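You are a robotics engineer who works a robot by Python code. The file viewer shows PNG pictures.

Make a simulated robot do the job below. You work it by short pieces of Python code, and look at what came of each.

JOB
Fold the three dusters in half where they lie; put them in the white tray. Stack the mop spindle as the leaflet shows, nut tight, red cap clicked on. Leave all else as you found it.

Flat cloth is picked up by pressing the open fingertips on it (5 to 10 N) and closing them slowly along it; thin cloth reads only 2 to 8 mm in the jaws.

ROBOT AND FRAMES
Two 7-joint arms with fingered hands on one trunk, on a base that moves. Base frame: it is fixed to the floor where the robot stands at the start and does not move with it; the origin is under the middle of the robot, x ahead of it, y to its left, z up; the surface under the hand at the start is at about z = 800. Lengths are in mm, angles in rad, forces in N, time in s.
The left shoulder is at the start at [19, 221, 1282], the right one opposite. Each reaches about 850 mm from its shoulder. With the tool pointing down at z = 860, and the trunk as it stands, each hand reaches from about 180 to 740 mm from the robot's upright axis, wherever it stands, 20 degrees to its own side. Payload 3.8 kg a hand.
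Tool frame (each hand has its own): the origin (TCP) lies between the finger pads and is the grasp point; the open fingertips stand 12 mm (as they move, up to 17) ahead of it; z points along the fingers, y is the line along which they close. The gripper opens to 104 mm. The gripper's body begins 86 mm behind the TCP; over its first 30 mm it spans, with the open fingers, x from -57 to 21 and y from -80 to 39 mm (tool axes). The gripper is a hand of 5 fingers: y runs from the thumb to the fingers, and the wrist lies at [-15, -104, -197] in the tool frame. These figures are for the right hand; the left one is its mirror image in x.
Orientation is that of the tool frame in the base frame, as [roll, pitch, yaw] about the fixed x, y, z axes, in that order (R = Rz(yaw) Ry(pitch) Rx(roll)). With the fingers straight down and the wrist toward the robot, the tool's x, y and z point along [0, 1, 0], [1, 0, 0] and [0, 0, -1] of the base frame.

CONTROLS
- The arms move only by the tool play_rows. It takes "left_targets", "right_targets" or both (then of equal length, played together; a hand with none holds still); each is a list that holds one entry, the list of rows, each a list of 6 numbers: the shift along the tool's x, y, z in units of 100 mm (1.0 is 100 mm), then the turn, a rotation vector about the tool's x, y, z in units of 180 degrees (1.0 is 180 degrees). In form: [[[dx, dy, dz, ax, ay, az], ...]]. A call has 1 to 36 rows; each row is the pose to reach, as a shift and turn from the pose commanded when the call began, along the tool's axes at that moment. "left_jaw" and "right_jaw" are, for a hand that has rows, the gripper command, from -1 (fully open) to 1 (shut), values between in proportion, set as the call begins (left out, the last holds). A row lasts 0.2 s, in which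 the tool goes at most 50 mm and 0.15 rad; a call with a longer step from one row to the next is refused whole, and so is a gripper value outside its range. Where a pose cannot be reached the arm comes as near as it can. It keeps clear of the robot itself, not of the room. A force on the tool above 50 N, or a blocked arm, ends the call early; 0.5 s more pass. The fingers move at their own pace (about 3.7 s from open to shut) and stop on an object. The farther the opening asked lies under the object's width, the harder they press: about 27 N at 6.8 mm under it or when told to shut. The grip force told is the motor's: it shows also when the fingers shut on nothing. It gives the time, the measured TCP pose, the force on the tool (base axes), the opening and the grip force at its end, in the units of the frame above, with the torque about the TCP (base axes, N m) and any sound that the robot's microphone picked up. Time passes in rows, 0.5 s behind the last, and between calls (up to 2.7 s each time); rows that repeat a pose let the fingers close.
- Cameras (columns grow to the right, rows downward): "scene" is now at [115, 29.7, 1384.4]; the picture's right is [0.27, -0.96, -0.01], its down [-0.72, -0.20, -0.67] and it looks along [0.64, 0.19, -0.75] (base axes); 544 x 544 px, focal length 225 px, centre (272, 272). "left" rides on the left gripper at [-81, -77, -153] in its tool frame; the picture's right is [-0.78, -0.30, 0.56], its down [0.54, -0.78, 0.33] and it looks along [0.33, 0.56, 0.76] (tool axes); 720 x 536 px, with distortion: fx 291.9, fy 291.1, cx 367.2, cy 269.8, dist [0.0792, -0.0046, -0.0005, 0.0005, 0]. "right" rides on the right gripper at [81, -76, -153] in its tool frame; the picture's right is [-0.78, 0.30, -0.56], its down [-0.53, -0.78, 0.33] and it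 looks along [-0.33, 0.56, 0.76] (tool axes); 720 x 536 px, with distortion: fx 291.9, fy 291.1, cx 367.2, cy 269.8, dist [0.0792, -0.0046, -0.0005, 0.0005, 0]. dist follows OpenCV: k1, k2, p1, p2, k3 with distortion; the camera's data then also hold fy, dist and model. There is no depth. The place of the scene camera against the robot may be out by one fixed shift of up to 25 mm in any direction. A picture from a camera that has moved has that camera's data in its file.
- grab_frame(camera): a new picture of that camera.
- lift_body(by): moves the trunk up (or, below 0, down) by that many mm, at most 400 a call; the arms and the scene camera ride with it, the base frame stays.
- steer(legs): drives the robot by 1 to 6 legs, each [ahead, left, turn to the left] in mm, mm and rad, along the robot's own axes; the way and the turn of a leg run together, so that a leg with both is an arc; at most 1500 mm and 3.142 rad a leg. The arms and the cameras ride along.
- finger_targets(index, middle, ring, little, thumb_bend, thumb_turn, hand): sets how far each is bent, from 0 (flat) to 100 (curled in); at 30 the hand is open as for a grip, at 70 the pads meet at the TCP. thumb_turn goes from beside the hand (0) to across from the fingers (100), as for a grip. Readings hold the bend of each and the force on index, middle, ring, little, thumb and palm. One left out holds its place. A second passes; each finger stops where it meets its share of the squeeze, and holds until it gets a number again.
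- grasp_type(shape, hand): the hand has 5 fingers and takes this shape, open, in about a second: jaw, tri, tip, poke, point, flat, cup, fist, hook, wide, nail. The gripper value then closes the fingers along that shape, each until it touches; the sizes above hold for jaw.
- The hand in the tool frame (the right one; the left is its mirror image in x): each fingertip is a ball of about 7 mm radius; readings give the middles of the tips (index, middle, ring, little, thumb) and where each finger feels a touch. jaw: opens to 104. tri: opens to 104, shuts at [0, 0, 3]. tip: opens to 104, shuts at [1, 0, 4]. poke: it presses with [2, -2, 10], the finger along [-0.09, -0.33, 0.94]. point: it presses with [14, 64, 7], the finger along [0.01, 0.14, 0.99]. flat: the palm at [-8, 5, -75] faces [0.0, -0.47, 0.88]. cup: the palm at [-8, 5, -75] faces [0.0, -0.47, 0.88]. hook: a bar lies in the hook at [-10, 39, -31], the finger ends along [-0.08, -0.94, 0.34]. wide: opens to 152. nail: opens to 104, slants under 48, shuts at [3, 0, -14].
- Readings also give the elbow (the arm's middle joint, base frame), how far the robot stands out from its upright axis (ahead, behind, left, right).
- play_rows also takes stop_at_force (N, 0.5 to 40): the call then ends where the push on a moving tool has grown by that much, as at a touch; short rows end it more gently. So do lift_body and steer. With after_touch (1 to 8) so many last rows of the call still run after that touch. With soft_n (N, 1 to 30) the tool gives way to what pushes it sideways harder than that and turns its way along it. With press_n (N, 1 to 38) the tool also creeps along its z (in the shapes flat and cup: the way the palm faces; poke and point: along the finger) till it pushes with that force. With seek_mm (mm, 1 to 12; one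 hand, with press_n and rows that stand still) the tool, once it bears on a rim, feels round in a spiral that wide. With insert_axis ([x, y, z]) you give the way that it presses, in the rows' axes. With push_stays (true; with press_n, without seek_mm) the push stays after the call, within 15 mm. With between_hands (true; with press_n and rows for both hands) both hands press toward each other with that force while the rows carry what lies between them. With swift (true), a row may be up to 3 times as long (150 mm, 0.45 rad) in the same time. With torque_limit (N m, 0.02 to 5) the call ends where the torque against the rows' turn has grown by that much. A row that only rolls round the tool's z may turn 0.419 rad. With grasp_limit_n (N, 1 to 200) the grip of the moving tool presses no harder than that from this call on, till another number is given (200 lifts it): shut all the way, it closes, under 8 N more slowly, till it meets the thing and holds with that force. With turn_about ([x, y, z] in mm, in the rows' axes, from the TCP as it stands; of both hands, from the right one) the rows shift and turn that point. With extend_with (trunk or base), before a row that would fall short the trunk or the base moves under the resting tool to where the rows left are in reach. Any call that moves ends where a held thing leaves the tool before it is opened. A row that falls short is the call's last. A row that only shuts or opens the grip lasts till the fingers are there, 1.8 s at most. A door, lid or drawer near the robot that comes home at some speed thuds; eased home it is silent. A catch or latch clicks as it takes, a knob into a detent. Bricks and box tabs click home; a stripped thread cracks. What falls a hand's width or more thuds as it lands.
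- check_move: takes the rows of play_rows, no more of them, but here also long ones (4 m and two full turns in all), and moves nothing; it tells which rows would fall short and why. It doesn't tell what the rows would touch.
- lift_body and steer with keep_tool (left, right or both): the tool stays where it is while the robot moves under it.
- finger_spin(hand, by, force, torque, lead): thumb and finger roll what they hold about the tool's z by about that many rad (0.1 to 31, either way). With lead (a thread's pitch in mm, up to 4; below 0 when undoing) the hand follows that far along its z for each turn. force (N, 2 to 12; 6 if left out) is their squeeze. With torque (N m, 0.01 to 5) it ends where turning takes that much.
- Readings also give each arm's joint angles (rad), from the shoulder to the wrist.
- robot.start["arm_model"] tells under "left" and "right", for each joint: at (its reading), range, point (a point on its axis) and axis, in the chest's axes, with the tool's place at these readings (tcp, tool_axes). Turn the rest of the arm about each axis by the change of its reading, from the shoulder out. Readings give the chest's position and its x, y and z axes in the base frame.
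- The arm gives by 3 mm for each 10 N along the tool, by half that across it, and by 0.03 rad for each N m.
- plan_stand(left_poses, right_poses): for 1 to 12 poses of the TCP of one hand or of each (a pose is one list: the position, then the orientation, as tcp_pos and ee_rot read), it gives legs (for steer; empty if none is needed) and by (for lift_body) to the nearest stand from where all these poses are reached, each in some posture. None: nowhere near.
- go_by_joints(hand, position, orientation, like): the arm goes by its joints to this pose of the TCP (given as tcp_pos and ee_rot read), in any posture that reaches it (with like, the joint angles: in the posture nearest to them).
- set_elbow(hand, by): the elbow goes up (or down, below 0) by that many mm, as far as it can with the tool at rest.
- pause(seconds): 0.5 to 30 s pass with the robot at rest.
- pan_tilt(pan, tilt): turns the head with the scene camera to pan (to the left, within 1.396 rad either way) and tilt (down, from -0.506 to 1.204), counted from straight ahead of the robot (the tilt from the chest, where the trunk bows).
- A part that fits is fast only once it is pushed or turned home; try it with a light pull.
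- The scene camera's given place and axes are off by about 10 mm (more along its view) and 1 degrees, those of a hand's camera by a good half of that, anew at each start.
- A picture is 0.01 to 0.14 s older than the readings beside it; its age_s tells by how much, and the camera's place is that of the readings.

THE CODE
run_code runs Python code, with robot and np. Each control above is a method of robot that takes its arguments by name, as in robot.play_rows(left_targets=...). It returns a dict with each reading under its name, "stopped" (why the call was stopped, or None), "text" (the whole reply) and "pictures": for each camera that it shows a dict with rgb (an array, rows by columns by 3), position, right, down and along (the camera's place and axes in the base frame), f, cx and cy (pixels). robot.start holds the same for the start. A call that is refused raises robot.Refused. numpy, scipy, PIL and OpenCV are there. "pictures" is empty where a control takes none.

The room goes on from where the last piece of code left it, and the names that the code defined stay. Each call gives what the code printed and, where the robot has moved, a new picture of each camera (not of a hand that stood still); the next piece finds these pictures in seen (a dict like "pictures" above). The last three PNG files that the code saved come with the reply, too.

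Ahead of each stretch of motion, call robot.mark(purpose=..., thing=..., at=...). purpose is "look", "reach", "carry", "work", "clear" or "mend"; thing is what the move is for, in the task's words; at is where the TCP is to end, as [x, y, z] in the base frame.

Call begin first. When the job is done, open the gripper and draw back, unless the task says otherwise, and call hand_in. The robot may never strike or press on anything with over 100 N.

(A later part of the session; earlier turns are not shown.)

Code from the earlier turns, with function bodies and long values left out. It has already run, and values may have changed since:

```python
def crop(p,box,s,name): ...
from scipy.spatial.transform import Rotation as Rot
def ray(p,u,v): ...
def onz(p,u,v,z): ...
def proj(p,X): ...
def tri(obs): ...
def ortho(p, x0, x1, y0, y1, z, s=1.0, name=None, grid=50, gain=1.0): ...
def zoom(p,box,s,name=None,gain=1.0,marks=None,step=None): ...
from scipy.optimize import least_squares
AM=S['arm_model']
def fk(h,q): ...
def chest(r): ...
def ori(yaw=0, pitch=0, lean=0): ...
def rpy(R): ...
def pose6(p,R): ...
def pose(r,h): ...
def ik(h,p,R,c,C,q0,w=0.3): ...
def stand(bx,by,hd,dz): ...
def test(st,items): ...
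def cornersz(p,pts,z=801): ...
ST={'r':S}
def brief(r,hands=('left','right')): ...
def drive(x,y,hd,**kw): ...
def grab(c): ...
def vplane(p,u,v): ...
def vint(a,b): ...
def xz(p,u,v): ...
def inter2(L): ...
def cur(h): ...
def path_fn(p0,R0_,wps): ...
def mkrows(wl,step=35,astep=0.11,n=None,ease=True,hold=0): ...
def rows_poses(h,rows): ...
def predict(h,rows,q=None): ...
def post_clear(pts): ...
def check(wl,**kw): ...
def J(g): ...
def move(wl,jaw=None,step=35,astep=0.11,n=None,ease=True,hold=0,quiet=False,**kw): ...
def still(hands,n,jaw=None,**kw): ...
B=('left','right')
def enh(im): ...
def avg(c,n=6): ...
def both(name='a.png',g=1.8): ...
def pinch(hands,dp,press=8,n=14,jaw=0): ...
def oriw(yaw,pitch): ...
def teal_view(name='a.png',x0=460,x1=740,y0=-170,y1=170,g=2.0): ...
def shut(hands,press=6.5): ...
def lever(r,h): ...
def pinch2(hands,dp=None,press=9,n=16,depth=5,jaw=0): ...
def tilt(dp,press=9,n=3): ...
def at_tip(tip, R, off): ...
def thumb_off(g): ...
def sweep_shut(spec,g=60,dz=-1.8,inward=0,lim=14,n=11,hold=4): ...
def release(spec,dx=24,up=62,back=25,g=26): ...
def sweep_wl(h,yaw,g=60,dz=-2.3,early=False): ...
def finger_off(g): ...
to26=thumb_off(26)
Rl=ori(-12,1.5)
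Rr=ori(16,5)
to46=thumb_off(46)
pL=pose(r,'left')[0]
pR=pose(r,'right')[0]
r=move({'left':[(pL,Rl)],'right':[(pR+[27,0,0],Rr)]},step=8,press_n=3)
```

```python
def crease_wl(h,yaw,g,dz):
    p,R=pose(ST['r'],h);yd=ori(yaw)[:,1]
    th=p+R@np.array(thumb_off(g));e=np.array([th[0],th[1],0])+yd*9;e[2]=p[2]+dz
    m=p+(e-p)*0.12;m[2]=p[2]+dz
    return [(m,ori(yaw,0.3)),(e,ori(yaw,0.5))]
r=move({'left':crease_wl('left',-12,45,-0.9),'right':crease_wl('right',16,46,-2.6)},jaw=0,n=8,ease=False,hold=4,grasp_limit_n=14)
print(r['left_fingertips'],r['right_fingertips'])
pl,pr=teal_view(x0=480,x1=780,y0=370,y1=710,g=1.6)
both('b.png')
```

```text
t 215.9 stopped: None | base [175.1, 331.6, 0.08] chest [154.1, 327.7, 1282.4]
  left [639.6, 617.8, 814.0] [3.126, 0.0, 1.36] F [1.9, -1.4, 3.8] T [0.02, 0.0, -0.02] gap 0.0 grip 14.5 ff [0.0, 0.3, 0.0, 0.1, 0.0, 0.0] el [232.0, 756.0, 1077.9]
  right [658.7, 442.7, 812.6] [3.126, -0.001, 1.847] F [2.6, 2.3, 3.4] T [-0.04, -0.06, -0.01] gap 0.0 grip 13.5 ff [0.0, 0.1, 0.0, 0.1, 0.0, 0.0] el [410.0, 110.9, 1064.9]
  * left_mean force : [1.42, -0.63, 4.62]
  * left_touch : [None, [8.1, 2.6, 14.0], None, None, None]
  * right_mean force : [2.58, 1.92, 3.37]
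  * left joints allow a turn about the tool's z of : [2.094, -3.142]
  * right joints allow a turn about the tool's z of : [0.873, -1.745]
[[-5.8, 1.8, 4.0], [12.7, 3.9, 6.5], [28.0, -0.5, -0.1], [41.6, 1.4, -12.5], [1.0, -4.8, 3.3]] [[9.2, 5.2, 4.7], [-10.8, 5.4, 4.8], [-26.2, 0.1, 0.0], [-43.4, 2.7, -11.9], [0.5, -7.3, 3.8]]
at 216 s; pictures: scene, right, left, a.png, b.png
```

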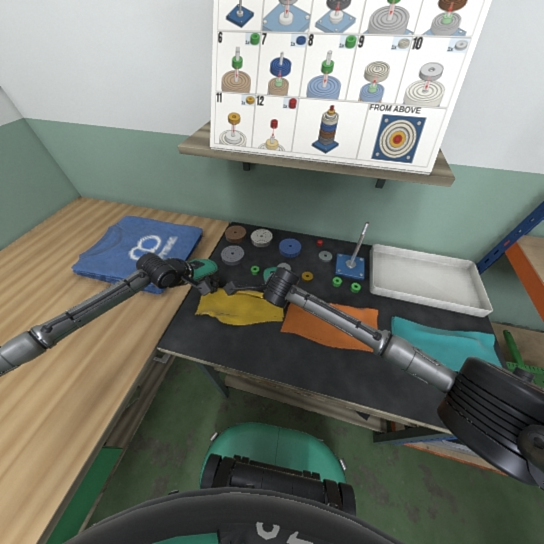

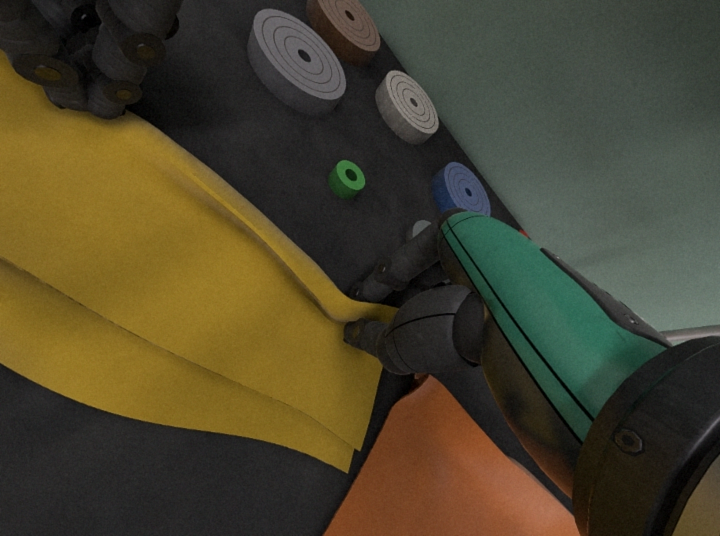

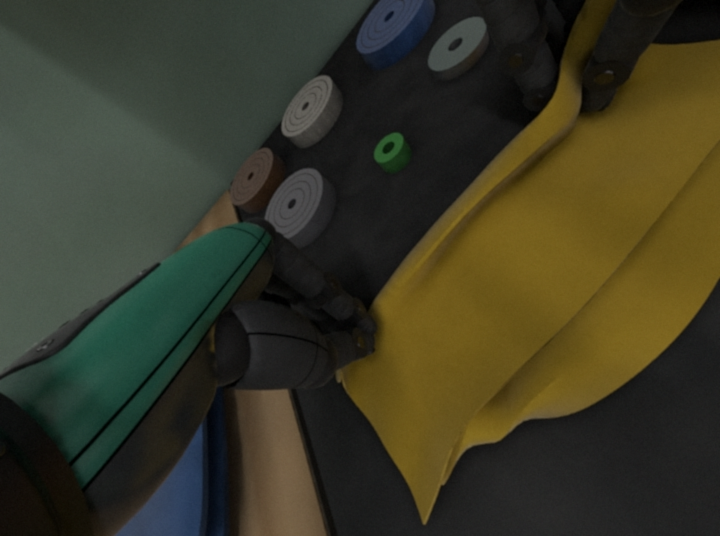

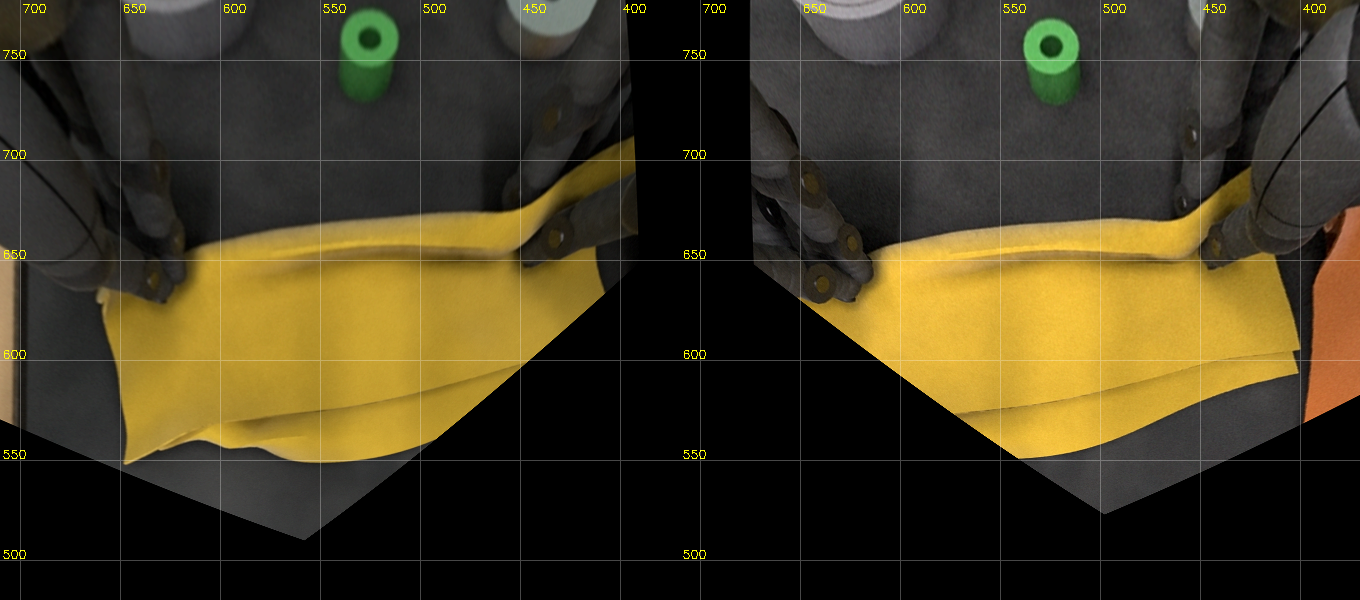

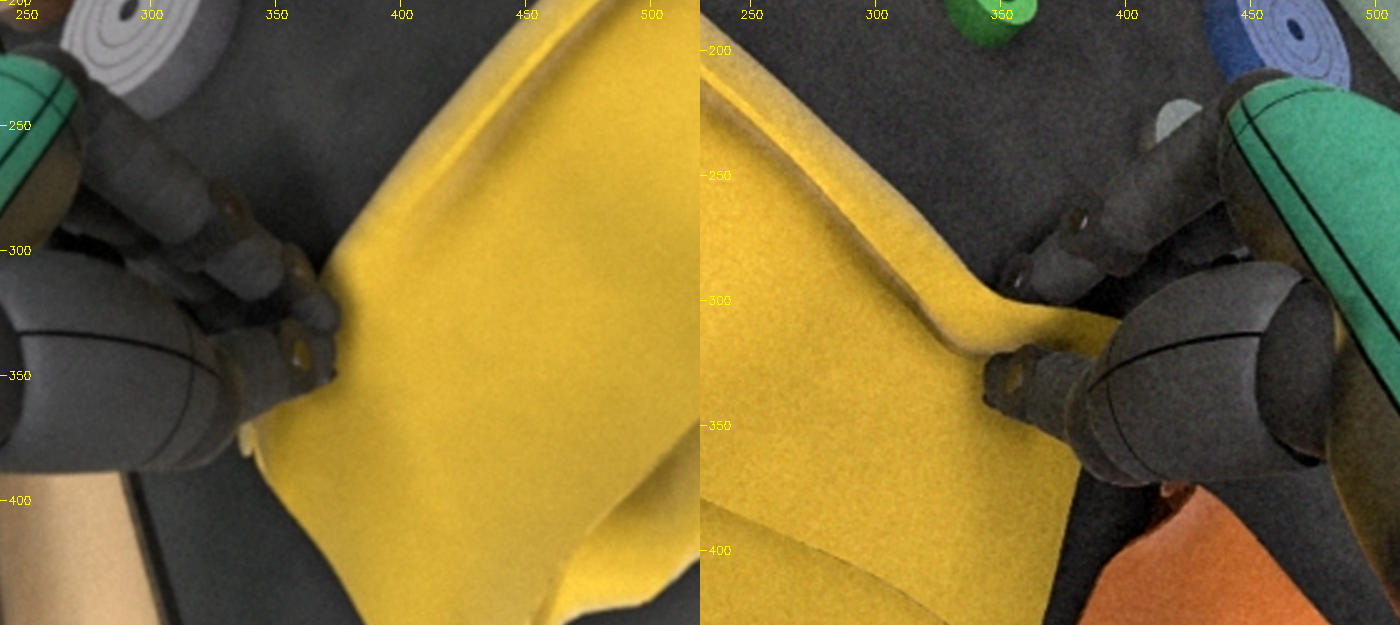

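```python
robot.mark(purpose='carry',thing='yellow duster',at=[862,-80,830])
pL=pose(r,'left')[0];pR=pose(r,'right')[0]
r=move({'left':[(pL+[0,0,28],ori(-12,0))],'right':[(pR+[0,0,28],ori(16,0))]},step=10)
print(r['left_fingertips'],r['right_fingertips'])
both('b.png')
```

```text
t 217.0 stopped: None | base [175.0, 331.6, 0.08] chest [154.3, 328.1, 1282.4]
  left [638.0, 618.9, 839.9] [-3.14, 0.002, 1.367] F [-0.3, 0.0, -0.1] T [-0.03, -0.03, -0.01] gap 0.0 grip 14.0 ff [0.0, 0.0, 0.1, 0.1, 0.1, 0.0] el [232.0, 763.1, 1085.9]
  right [658.2, 441.8, 839.4] [-3.136, 0.0, 1.847] F [0.1, 0.6, -0.3] T [-0.04, 0.01, -0.04] gap 0.0 grip 13.9 ff [0.0, 0.0, 0.0, 0.1, 0.0, 0.0] el [416.0, 105.9, 1070.0]
  * left joints allow a turn about the tool's z of : [2.793, -3.316]
  * right joints allow a turn about the tool's z of : [1.047, -1.745]
[[-6.4, 2.6, 3.5], [12.7, 3.9, 6.5], [28.0, -0.5, -0.1], [42.3, 1.2, -11.9], [-0.1, -4.9, 2.7]] [[9.2, 5.2, 4.7], [-10.3, 4.6, 4.9], [-26.2, 0.1, 0.0], [-43.4, 2.7, -11.9], [-0.1, -6.2, 3.2]]
at 217 s; pictures: scene, right, left, b.png
```

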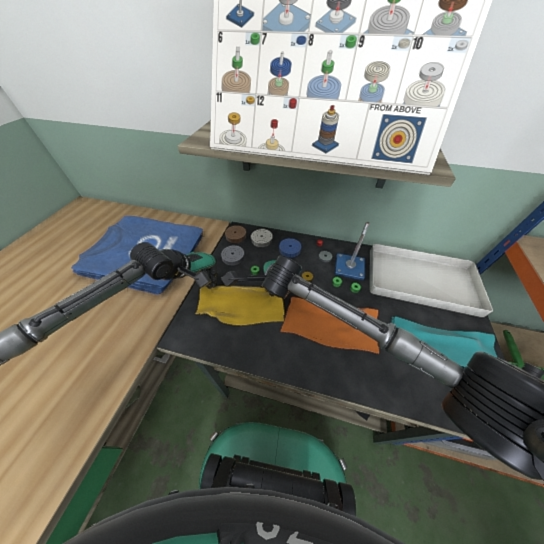

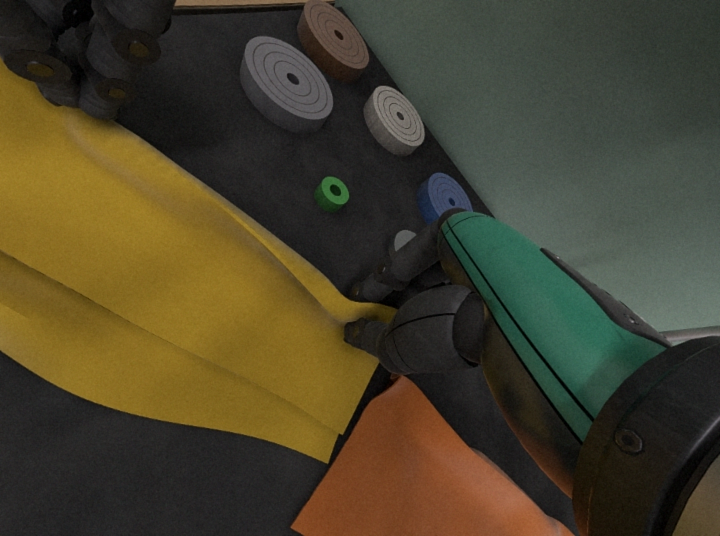

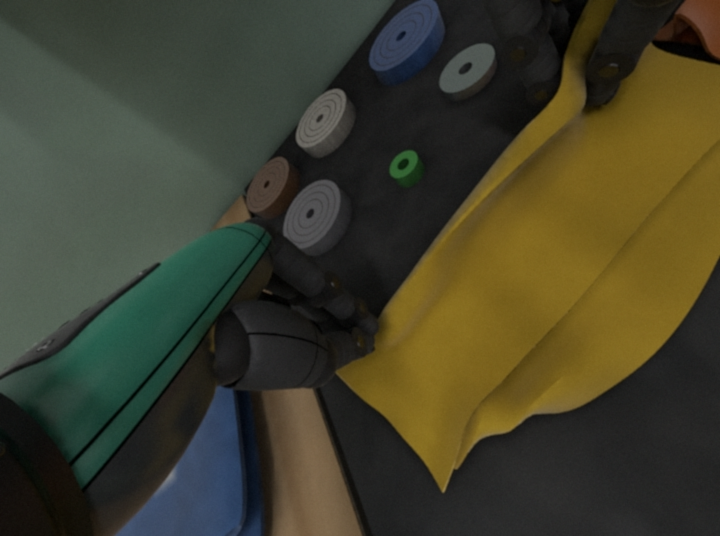

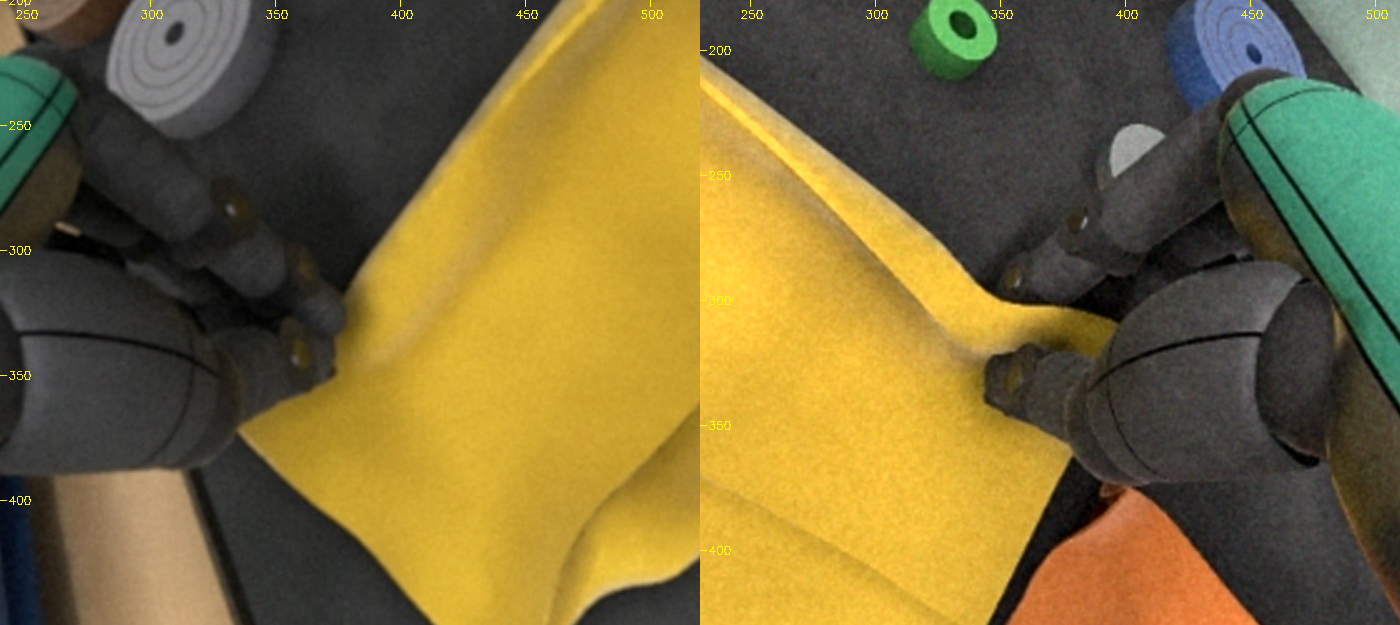

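```python
r=move({'left':[([625,619,900],ori(-10,0)),([615,620,950],ori(-8,0))],'right':[([635,442,898],ori(16,0)),([618,442,948],ori(16,0))]},step=16)
print(r['left_fingertips'],r['right_fingertips'],r['left_joint angles'],r['right_joint angles'])
zoom(grab('scene'),(150,230,310,360),7,'b.png',1.5)
```

```text
t 219.3 stopped: None | base [175.1, 331.6, 0.08] chest [154.3, 327.8, 1282.8]
  left [615.9, 619.3, 949.9] [-3.14, -0.002, 1.429] F [-0.2, -0.4, -0.4] T [0.01, -0.04, 0.02] gap 0.0 grip 14.0 ff [0.0, 0.0, 0.0, 0.0, 0.1, 0.1] el [220.9, 795.1, 1125.1]
  right [617.1, 441.8, 947.6] [3.136, 0.0, 1.857] F [0.2, 0.5, -0.4] T [-0.01, 0.0, -0.02] gap 0.0 grip 14.1 ff [0.0, 0.0, 0.0, 0.0, 0.0, 0.0] el [428.0, 87.0, 1083.8]
  * left joints allow a turn about the tool's z of : [3.316, -1.222]
  * right joints allow a turn about the tool's z of : [0.873, -2.618]
[[-6.4, 2.6, 3.5], [12.7, 3.9, 6.5], [28.0, -0.5, -0.1], [42.3, 1.2, -11.9], [-0.1, -4.9, 2.7]] [[9.2, 5.2, 4.7], [-10.3, 4.6, 4.9], [-26.2, 0.1, 0.0], [-43.4, 2.7, -11.9], [-0.1, -6.2, 3.2]] [0.258, 1.002, -0.428, 2.037, 0.744, -1.1, 0.447] [0.813, 0.232, -1.176, 1.754, 0.267, -1.48, 1.018]
at 219 s; pictures: scene, right, left, b.png
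```

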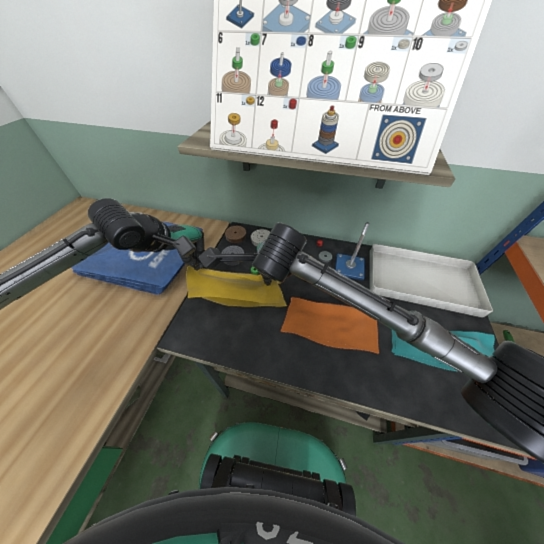

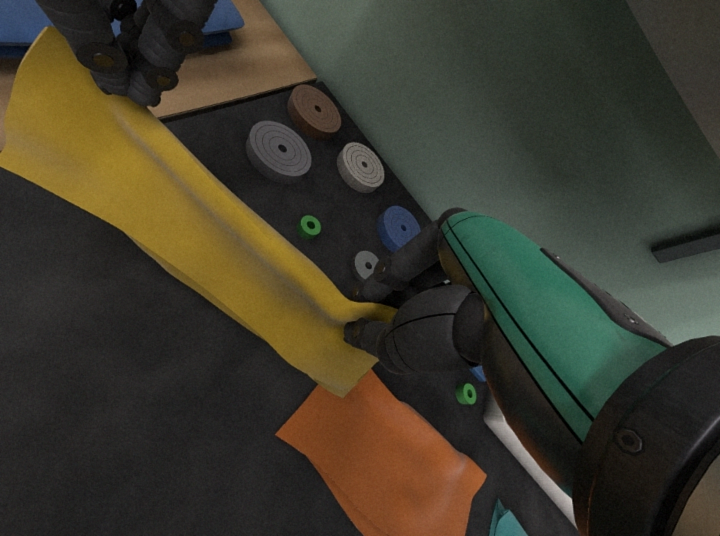

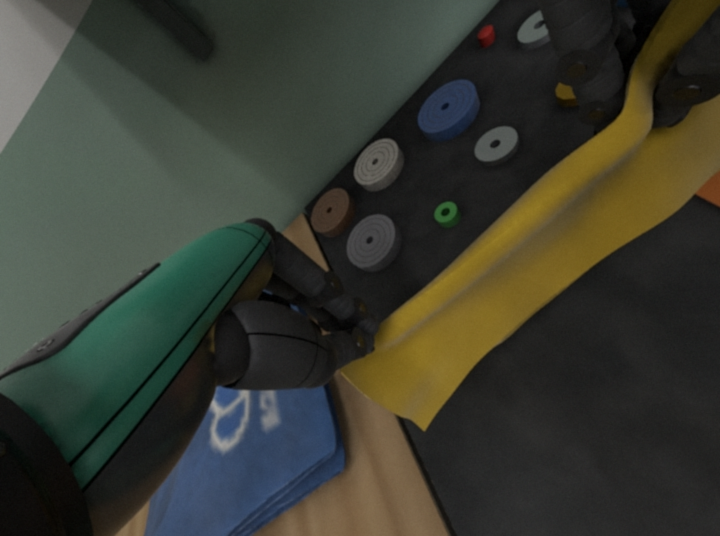

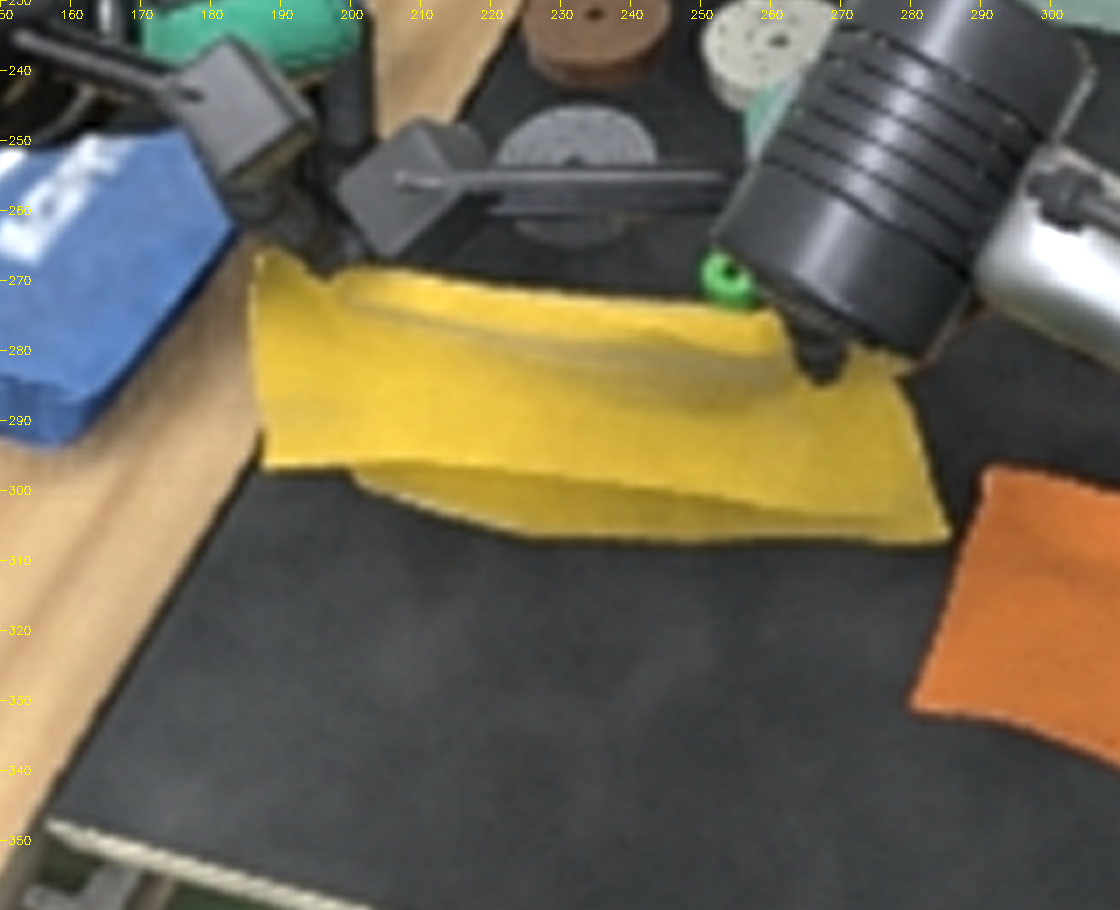

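```python
r=brief(robot.set_elbow(hand='right',by=-55),('right',))
r=drive(212,175,-0.12)
print(r['stands out'])
```

```text
t 221.8 stopped: None | base [175.1, 331.6, 0.08] chest [154.6, 327.8, 1282.2]
  right [617.5, 442.4, 947.4] [3.138, 0.002, 1.859] F [0.2, 0.9, -0.5] T [-0.08, 0.0, -0.04] gap 0.0 grip 14.0 ff [0.0, 0.0, 0.0, 0.1, 0.0, 0.0] el [368.0, 129.0, 1032.9]
t 223.9 stopped: None | base [213.5, 172.4, -0.121] chest [191.6, 173.2, 1282.2]
  left [702.4, 365.0, 949.9] [-3.138, -0.001, 1.225] F [-0.2, -0.4, -0.5] T [0.01, -0.03, 0.01] gap 0.0 grip 14.2 ff [0.1, 0.0, 0.0, 0.0, 0.0, 0.1] el [352.0, 618.0, 1124.1]
  right [668.3, 191.6, 947.7] [3.14, 0.0, 1.646] F [0.5, 0.5, -0.3] T [-0.04, 0.03, -0.03] gap 0.0 grip 13.7 ff [0.0, 0.1, 0.1, 0.1, 0.1, 0.0] el [360.1, -63.8, 1033.1]
[510.0, 370.0, 540.0, 350.0]
at 224 s; pictures: scene, right, left
```

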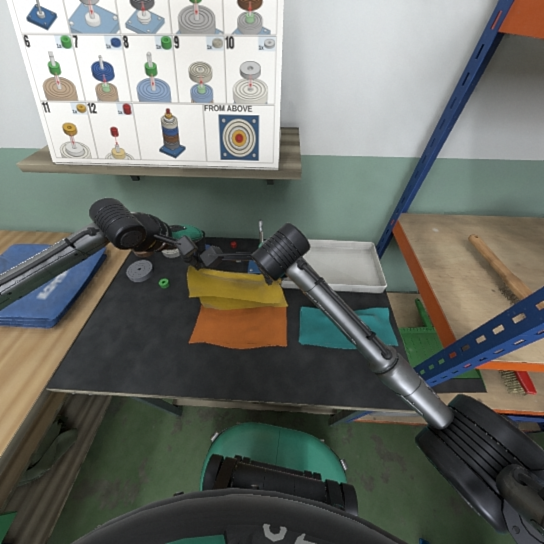

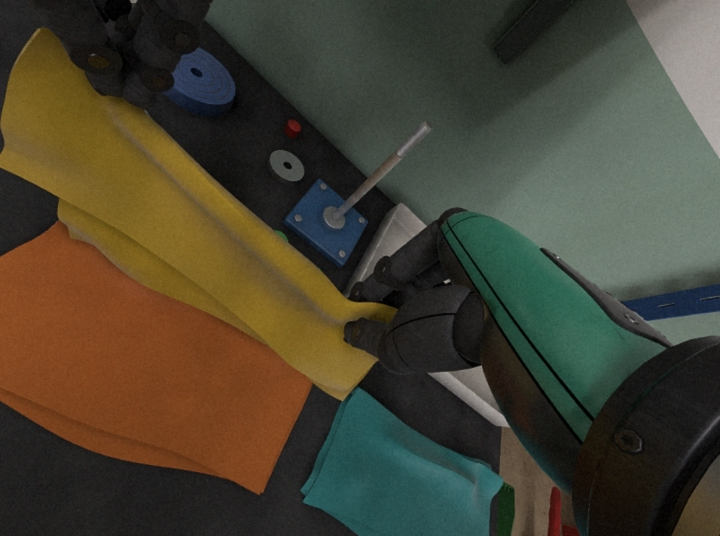

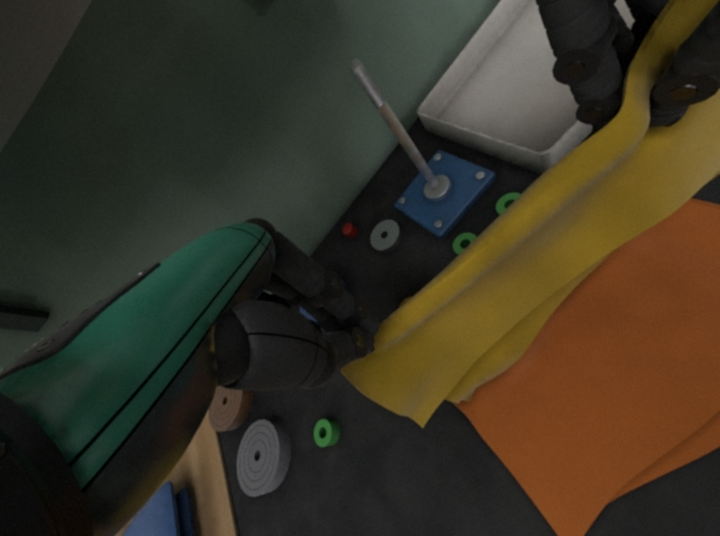

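```python
P7=dict(seen)
r=brief(robot.lift_body(by=-110,keep_tool='both'))
print(r['chest axes'],r['stands out'])
print('rod top',tri([(P7['left'],357,65),(P7['right'],428,125)]),'base',tri([(P7['left'],436,185),(P7['right'],335,216)]))
def tray_wl(dy,yl,yr,xend=862,zend=830,yawl=-26,yawr=6):
    f=lambda x,z,pt:[([x,yl,z+2],oriw(yawl,pt)),([x,yr,z],oriw(yawr,pt))]
    W=[f(722,940,0),f(770,915,0),f(815,872,0),f(xend,zend,3)]
    return {'left':[w[0] for w in W],'right':[w[1] for w in W]}
wl=tray_wl(0,101,-76)
wl['left']=[([700,230,952],ori(-23))]+wl['left'];wl['right']=[([688,53,949],ori(5))]+wl['right']
check(wl,step=25)
```

```text
t 226.8 stopped: None | base [213.4, 172.7, -0.12] chest [217.8, 170.4, 1170.7]
  left [702.8, 365.7, 951.3] [-3.14, -0.002, 1.227] F [-0.3, -0.3, -0.2] T [0.02, -0.04, 0.02] gap 0.0 grip 14.3 ff [0.0, 0.0, 0.0, 0.1, 0.0, 0.1] el [386.0, 633.2, 1047.0]
  right [667.9, 192.3, 948.5] [3.138, 0.002, 1.648] F [0.5, 0.4, -0.2] T [-0.02, 0.05, 0.0] gap 0.0 grip 13.4 ff [0.0, 0.1, 0.0, 0.0, 0.1, 0.0] el [416.9, -42.1, 940.2]
[[0.9852, -0.1217, -0.1211], [0.1226, 0.9925, -0.0001], [0.1202, -0.0147, 0.9926]] [510.0, 370.0, 560.0, 350.0]
rod top (array([857.96, 224.6 , 971.58]), [2.3, 2.3]) base (array([852.84, 227.27, 802.82]), [1.8, 1.8])
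29 rows; every row is in reach
left fingertips at the last pose, as now bent (base frame): [[860.0, 94.0, 827.0], [870.0, 109.0, 825.0], [873.0, 125.0, 831.0], [880.0, 138.0, 844.0], [857.0, 103.0, 828.0]]
right fingertips at the last pose, as now bent (base frame): [[866.0, -67.0, 824.0], [867.0, -87.0, 824.0], [864.0, -104.0, 829.0], [867.0, -120.0, 841.0], [856.0, -78.0, 825.0]]
  left maxerr 0.0 q [ 1.03  0.19 -0.9   1.18  0.48 -1.07  0.42] elbow [ 527.  387. 1001.] post 356
  right maxerr 0.0 q [ 0.82  0.23 -0.37  1.23  0.39 -1.13  0.04] elbow [ 427. -136.  965.] post 41
at 227 s; pictures: scene
```

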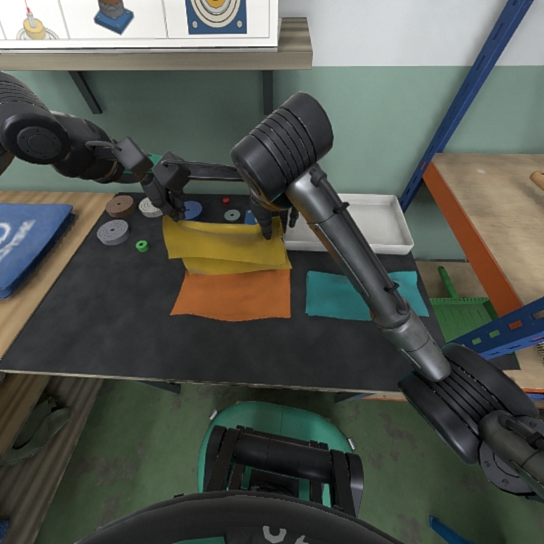

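```python
def swivel(h,q,ang,c,C):
    p,R,pts=fk(h,q);P=C@p+c;RR=C@R;pts=pts@C.T+c
    ax=pts[5]-pts[1];ax/=np.linalg.norm(ax);tgt=pts[1]+Rot.from_rotvec(ax*np.radians(ang)).apply(pts[3]-pts[1])
    rg=np.array(AM[h]['range'])
    def f(x):
        pp,R2,p2=fk(h,x);return np.r_[C@pp+c-P,200*Rot.from_matrix(C@R2@RR.T).as_rotvec(),0.3*(C@p2[3]+c-tgt)]
    s=least_squares(f,q,bounds=(rg[:,0],rg[:,1]));return s.x,C@fk(h,s.x)[2][3]+c
c,C=chest(ST['r']);rows=mkrows(wl,step=25)
for ang in (0,-12,-22):
    q,el=swivel('right',np.array(ST['r']['right_joint angles']),ang,c,C)
    o=predict('right',rows['right'],q)
    print(ang,el.round(),[(x[2][3].round().tolist(),round(post_clear(x[2]))) for x in o[::4]])
```

```text
0 [417. -42. 940.] [([416.0, -48.0, 939.0], 156), ([406.0, -80.0, 933.0], 133), ([393.0, -118.0, 930.0], 113), ([372.0, -161.0, 933.0], 75), ([369.0, -180.0, 941.0], 42), ([397.0, -162.0, 951.0], 43), ([416.0, -146.0, 959.0], 51), ([427.0, -136.0, 965.0], 58)]
-12 [442. -77. 965.] [([440.0, -84.0, 963.0], 113), ([427.0, -121.0, 959.0], 89), ([407.0, -164.0, 960.0], 75), ([376.0, -212.0, 966.0], 47), ([365.0, -230.0, 975.0], 16), ([397.0, -203.0, 977.0], 15), ([417.0, -180.0, 979.0], 24), ([429.0, -165.0, 981.0], 34)]
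-22 [ 461. -103.  992.] [([458.0, -110.0, 991.0], 82), ([443.0, -150.0, 988.0], 57), ([418.0, -197.0, 992.0], 51), ([379.0, -248.0, 1003.0], 29), ([364.0, -265.0, 1012.0], 2), ([398.0, -232.0, 1005.0], 0), ([420.0, -205.0, 1001.0], 4), ([432.0, -187.0, 1000.0], 16)]
at 227 s; pictures: none, as the robot has not moved
```

```python
import inspect
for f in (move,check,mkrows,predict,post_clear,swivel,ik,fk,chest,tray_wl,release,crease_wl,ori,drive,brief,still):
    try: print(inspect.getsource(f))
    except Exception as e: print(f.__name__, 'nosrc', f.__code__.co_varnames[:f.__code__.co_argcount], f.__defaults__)
p=grab('scene')
from PIL import Image
Image.fromarray(p['rgb']).resize((1088,1088),Image.LANCZOS).save('scene_now.png')
print(p['position'],p['right'],p['down'],p['along'])
print(ST['r']['text'] if 'text' in ST['r'] else ST['r'])
```

```text
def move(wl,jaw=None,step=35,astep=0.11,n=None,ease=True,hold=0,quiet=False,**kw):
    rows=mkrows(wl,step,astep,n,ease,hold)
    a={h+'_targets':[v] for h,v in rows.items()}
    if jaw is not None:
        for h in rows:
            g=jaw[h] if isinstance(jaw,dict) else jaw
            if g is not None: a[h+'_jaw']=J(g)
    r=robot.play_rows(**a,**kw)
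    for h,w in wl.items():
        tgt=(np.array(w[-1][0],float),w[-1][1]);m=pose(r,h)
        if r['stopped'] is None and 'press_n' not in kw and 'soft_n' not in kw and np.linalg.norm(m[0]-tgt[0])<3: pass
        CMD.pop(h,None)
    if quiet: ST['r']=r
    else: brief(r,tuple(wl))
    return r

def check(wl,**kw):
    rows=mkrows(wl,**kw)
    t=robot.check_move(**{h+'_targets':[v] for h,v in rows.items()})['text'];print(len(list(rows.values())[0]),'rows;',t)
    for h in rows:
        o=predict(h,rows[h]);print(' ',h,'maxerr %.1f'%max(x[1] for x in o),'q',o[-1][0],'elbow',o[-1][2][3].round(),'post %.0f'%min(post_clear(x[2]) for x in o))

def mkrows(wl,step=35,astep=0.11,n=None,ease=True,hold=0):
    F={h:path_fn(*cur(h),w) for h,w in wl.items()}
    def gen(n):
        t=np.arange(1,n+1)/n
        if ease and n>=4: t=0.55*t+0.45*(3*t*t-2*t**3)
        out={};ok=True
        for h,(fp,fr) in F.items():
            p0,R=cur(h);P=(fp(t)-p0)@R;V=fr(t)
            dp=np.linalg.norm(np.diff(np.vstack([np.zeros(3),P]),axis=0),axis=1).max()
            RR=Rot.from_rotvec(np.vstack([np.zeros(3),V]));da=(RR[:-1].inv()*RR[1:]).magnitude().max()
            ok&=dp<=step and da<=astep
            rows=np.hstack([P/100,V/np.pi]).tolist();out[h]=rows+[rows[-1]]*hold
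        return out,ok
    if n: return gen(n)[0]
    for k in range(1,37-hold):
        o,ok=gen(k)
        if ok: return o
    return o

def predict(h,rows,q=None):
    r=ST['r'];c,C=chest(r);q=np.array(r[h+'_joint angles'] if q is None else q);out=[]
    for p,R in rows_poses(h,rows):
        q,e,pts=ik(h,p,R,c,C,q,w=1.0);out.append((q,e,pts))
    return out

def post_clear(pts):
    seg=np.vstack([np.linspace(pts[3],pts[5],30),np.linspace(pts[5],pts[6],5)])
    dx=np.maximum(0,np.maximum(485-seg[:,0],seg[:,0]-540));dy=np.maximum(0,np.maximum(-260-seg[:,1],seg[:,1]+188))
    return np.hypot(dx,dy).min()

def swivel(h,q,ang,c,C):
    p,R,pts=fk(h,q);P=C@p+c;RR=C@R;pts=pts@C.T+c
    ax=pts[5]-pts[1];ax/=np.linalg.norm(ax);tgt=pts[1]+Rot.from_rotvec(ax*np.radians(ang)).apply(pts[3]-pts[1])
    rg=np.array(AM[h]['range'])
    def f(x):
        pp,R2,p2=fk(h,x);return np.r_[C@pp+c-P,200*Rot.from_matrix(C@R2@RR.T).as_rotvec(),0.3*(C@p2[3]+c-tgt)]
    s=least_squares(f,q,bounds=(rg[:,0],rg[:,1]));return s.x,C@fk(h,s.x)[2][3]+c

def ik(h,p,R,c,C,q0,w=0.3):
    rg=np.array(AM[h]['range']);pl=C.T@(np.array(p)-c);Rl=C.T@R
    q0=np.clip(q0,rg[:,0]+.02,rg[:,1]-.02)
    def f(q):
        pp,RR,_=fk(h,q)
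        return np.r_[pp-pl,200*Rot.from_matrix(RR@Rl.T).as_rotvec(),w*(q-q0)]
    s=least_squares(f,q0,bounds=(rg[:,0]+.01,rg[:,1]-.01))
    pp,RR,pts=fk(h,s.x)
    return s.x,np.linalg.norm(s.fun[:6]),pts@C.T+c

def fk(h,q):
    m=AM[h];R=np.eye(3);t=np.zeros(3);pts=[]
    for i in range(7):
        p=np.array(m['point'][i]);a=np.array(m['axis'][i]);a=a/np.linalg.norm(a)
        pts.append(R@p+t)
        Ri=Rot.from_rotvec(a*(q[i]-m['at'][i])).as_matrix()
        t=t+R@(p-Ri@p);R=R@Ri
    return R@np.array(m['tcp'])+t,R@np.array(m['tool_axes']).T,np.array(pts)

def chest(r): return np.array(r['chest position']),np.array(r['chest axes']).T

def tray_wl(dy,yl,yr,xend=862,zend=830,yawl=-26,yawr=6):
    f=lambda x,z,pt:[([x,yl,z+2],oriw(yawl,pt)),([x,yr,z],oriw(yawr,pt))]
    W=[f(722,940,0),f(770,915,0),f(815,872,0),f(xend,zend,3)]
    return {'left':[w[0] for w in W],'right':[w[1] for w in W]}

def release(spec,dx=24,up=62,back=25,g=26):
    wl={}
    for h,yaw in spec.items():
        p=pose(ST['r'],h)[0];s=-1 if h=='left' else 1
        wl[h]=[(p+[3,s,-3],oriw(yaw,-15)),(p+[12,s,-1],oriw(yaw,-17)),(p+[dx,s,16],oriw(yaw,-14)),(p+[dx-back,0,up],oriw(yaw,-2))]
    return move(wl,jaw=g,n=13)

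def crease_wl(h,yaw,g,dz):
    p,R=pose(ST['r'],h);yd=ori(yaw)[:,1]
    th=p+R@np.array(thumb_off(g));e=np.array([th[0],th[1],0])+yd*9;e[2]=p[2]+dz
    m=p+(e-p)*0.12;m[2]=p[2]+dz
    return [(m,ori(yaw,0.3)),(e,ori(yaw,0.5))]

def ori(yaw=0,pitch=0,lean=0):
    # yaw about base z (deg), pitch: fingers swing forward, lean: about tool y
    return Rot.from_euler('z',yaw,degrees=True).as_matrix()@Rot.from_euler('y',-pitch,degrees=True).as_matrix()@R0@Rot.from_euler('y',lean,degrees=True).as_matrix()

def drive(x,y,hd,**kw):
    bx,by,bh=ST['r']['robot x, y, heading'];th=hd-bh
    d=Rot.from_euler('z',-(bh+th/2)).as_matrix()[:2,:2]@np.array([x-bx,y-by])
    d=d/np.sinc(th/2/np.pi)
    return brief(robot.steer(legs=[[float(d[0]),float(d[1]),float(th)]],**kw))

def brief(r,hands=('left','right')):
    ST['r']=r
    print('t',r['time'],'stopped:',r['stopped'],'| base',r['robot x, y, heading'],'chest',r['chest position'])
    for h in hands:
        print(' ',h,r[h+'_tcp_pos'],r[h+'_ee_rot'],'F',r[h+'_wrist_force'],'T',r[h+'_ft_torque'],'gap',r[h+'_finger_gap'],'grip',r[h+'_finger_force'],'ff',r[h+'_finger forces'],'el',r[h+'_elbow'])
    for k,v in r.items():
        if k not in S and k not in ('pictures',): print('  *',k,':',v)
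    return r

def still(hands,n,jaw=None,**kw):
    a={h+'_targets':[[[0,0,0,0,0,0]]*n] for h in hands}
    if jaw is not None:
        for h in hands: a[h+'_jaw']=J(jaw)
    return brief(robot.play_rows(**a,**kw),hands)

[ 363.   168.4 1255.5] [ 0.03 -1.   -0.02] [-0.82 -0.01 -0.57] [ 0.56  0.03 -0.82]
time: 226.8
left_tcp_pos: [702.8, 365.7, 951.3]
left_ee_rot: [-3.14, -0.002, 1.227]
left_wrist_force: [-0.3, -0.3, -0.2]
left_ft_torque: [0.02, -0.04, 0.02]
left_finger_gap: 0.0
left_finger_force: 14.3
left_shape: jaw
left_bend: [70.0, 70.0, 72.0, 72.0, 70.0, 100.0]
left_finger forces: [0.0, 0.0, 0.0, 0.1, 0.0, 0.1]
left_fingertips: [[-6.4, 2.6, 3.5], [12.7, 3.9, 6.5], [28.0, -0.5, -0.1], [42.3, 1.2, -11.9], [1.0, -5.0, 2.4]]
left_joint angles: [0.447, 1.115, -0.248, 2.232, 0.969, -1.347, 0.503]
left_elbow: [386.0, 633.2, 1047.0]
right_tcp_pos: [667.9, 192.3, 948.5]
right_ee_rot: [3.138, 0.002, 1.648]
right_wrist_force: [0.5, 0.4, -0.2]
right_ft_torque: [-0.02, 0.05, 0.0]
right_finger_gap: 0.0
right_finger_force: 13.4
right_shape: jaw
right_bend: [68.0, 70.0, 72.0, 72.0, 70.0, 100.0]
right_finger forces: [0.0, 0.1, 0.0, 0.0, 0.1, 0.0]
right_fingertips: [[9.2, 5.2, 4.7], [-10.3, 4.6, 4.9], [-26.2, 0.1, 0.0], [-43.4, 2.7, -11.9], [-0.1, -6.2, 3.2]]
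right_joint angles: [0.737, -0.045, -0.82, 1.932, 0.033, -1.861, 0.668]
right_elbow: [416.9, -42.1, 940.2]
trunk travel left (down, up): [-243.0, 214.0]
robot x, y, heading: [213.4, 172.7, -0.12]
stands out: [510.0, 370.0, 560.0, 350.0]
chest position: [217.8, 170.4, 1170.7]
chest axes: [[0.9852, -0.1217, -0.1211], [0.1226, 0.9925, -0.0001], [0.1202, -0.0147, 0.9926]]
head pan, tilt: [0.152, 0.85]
at 227 s; pictures: scene_now.png
```

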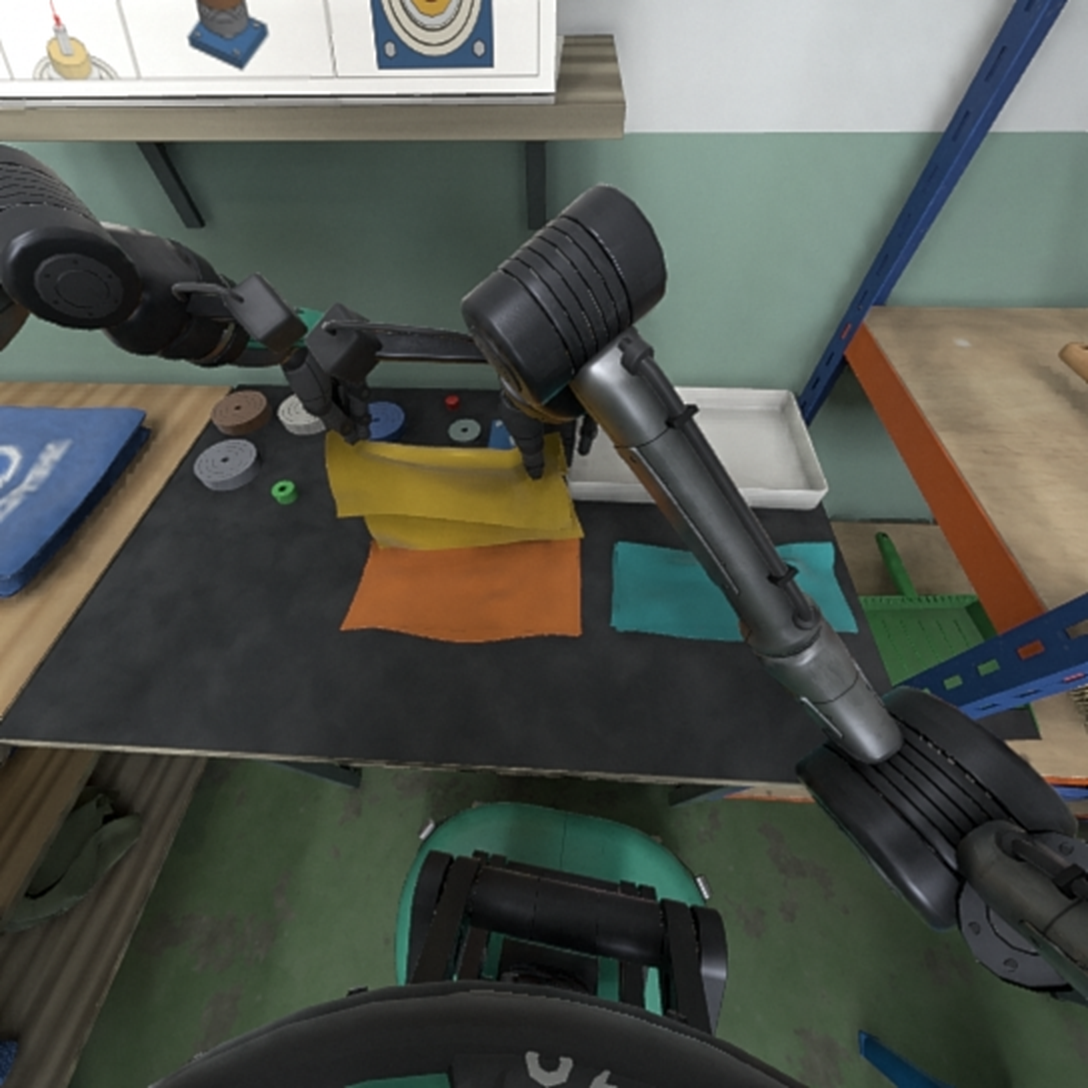

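```python
r=ST['r'];c,C=chest(r)
print({h:[(np.round(w[0]),) for w in wl[h]] for h in wl})
q0=np.array(r['right_joint angles'])
print(np.array(AM['right']['range']))
def evalpath(q,c,C,ws):
    out=[]
    for p,R in ws:
        q,e,pts=ik('right',p,R,c,C,q,w=1.0);out.append((round(e,1),pts[3].round(),round(post_clear(pts)),q.round(2)))
    return out
for ang in (0,8,15,22):
    q,el=swivel('right',q0,ang,c,C);print('swivel',ang,el.round(),q.round(2))
    for o in evalpath(q,c,C,wl['right']): print('   ',o)
```

```text
{'left': [(array([700, 230, 952]),), (array([722, 101, 942]),), (array([770, 101, 917]),), (array([815, 101, 874]),), (array([862, 101, 832]),)], 'right': [(array([688,  53, 949]),), (array([722, -76, 940]),), (array([770, -76, 915]),), (array([815, -76, 872]),), (array([862, -76, 830]),)]}
[[-1.15  2.97]
 [-0.4   2.57]
 [-2.57  2.57]
 [ 0.03  2.51]
 [-2.86  2.86]
 [-2.01  2.01]
 [-3.    3.  ]]
swivel 0 [417. -42. 940.] [ 0.74 -0.04 -0.82  1.93  0.03 -1.86  0.67]
    (np.float64(0.0), array([ 389., -123.,  930.]), 110, array([ 0.65,  0.22, -0.52,  2.08,  0.25, -1.8 ,  0.45]))
    (np.float64(0.0), array([ 368., -177.,  939.]), 44, array([ 0.61,  0.39, -0.24,  1.97,  0.47, -1.66,  0.19]))
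    (np.float64(0.0), array([ 390., -165.,  947.]), 43, array([ 0.69,  0.34, -0.29,  1.75,  0.44, -1.54,  0.14]))
    (np.float64(0.0), array([ 408., -150.,  954.]), 49, array([ 0.75,  0.29, -0.33,  1.5 ,  0.41, -1.37,  0.09]))
    (np.float64(0.0), array([ 427., -133.,  964.]), 60, array([ 0.82,  0.22, -0.36,  1.23,  0.38, -1.13,  0.03]))
swivel 8 [399. -17. 929.] [ 0.65 -0.13 -0.76  1.93 -0.09 -1.86  0.55]
    (np.float64(0.0), array([381., -89., 917.]), 137, array([ 0.58,  0.1 , -0.45,  2.08,  0.13, -1.83,  0.33]))
    (np.float64(0.0), array([ 371., -143.,  925.]), 63, array([ 0.58,  0.26, -0.15,  1.97,  0.36, -1.71,  0.08]))
    (np.float64(0.0), array([ 392., -135.,  935.]), 63, array([ 0.66,  0.23, -0.19,  1.75,  0.34, -1.58,  0.04]))
    (np.float64(0.0), array([ 409., -125.,  945.]), 69, array([ 0.72,  0.19, -0.22,  1.5 ,  0.31, -1.4 ,  0.  ]))
    (np.float64(0.0), array([ 427., -113.,  957.]), 77, array([ 0.79,  0.14, -0.24,  1.23,  0.3 , -1.16, -0.05]))
swivel 15 [383.   7. 924.] [ 0.58 -0.21 -0.71  1.93 -0.19 -1.84  0.46]
    (np.float64(0.0), array([373., -60., 910.]), 161, array([ 0.54, -0.  , -0.39,  2.08,  0.03, -1.83,  0.22]))
    (np.float64(0.0), array([ 374., -114.,  918.]), 79, array([ 0.57,  0.15, -0.09,  1.97,  0.27, -1.74, -0.02]))
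    (np.float64(0.0), array([ 394., -109.,  929.]), 81, array([ 0.64,  0.13, -0.11,  1.75,  0.25, -1.6 , -0.04]))
    (np.float64(0.0), array([ 410., -103.,  940.]), 85, array([ 0.71,  0.11, -0.14,  1.5 ,  0.24, -1.42, -0.07]))
    (np.float64(0.0), array([427., -96., 953.]), 90, array([ 0.78,  0.07, -0.15,  1.23,  0.23, -1.17, -0.11]))
swivel 22 [367.  31. 921.] [ 0.51 -0.29 -0.66  1.93 -0.29 -1.82  0.36]
    (np.float64(0.0), array([366., -30., 907.]), 183, array([ 0.5 , -0.11, -0.34,  2.08, -0.06, -1.83,  0.12]))
    (np.float64(0.0), array([378., -85., 915.]), 91, array([ 0.56,  0.05, -0.03,  1.97,  0.18, -1.76, -0.11]))
    (np.float64(0.0), array([396., -84., 926.]), 94, array([ 0.63,  0.04, -0.04,  1.75,  0.17, -1.62, -0.13]))
    (np.float64(0.0), array([412., -82., 937.]), 98, array([ 0.7 ,  0.02, -0.06,  1.5 ,  0.16, -1.43, -0.15]))
    (np.float64(0.0), array([429., -79., 952.]), 101, array([ 0.77,  0.01, -0.06,  1.23,  0.16, -1.19, -0.18]))
at 227 s; pictures: none, as the robot has not moved
```

```python
robot.mark(purpose="carry",thing="yellow duster",at=[862,-76,830])
brief(robot.set_elbow(hand='right',by=-17),('right',))
print(ST['r']['right_joint angles'])
check(wl,step=35)
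```

```text
t 227.9 stopped: None | base [213.4, 172.7, -0.12] chest [217.8, 170.2, 1170.7]
  right [668.3, 192.0, 947.4] [3.14, 0.002, 1.649] F [0.5, 0.4, -0.3] T [-0.02, 0.05, -0.01] gap 0.0 grip 14.2 ff [0.0, 0.1, 0.1, 0.0, 0.1, 0.1] el [393.9, -8.9, 926.9]
[0.627, -0.155, -0.738, 1.93, -0.119, -1.854, 0.52]
21 rows; every row is in reach
left fingertips at the last pose, as now bent (base frame): [[861.0, 94.0, 828.0], [870.0, 110.0, 827.0], [874.0, 126.0, 833.0], [880.0, 138.0, 845.0], [857.0, 104.0, 829.0]]
right fingertips at the last pose, as now bent (base frame): [[865.0, -67.0, 825.0], [866.0, -87.0, 825.0], [864.0, -104.0, 830.0], [867.0, -119.0, 842.0], [855.0, -77.0, 827.0]]
  left maxerr 0.0 q [ 1.03  0.19 -0.9   1.18  0.48 -1.07  0.42] elbow [ 527.  387. 1001.] post 356
  right maxerr 0.0 q [ 0.79  0.12 -0.22  1.23  0.28 -1.16 -0.07] elbow [ 427. -109.  956.] post 67
at 228 s; pictures: scene
```

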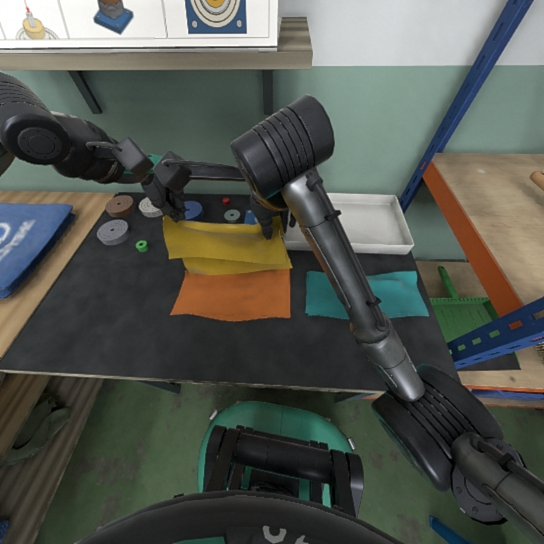

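```python
w1={h:wl[h][:3] for h in B}
move(w1,step=30)
print(ST['r']['right_joint angles'])
p=grab('scene');Image.fromarray(p['rgb']).resize((1088,1088),Image.LANCZOS).save('scene_now.png')
```

```text
t 231.2 stopped: stopped in row 14 (right hand): the arm was blocked (forearm on something outside); the commanded pose is now the measured one | base [213.4, 172.7, -0.121] chest [217.4, 170.8, 1171.0]
  left [708.9, 126.8, 947.7] [-3.14, 0.005, 1.124] F [-0.2, -0.5, -0.6] T [0.02, -0.04, 0.04] gap 0.0 grip 13.9 ff [0.0, 0.0, 0.0, 0.0, 0.1, 0.0] el [509.0, 453.1, 990.8]
  right [705.2, -50.2, 945.9] [-3.138, -0.003, 1.665] F [0.6, 0.7, -0.5] T [-0.05, 0.05, -0.03] gap 0.0 grip 14.3 ff [0.1, 0.1, 0.0, 0.0, 0.0, 0.2] el [366.0, -208.0, 957.1]
  * left joints allow a turn about the tool's z of : [3.491, -0.698]
  * right joints allow a turn about the tool's z of : [0.698, -3.491]
  * the right forearm leant on something, up to 16 N : 
  * stops so far : 1
  * stopped in row 14 (right hand) : the arm was blocked (forearm on something outside); the commanded pose is now the measured one
[0.649, 0.52, -0.38, 2.046, 0.553, -1.648, 0.386]
at 231 s; pictures: scene, right, left, scene_now.png
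```

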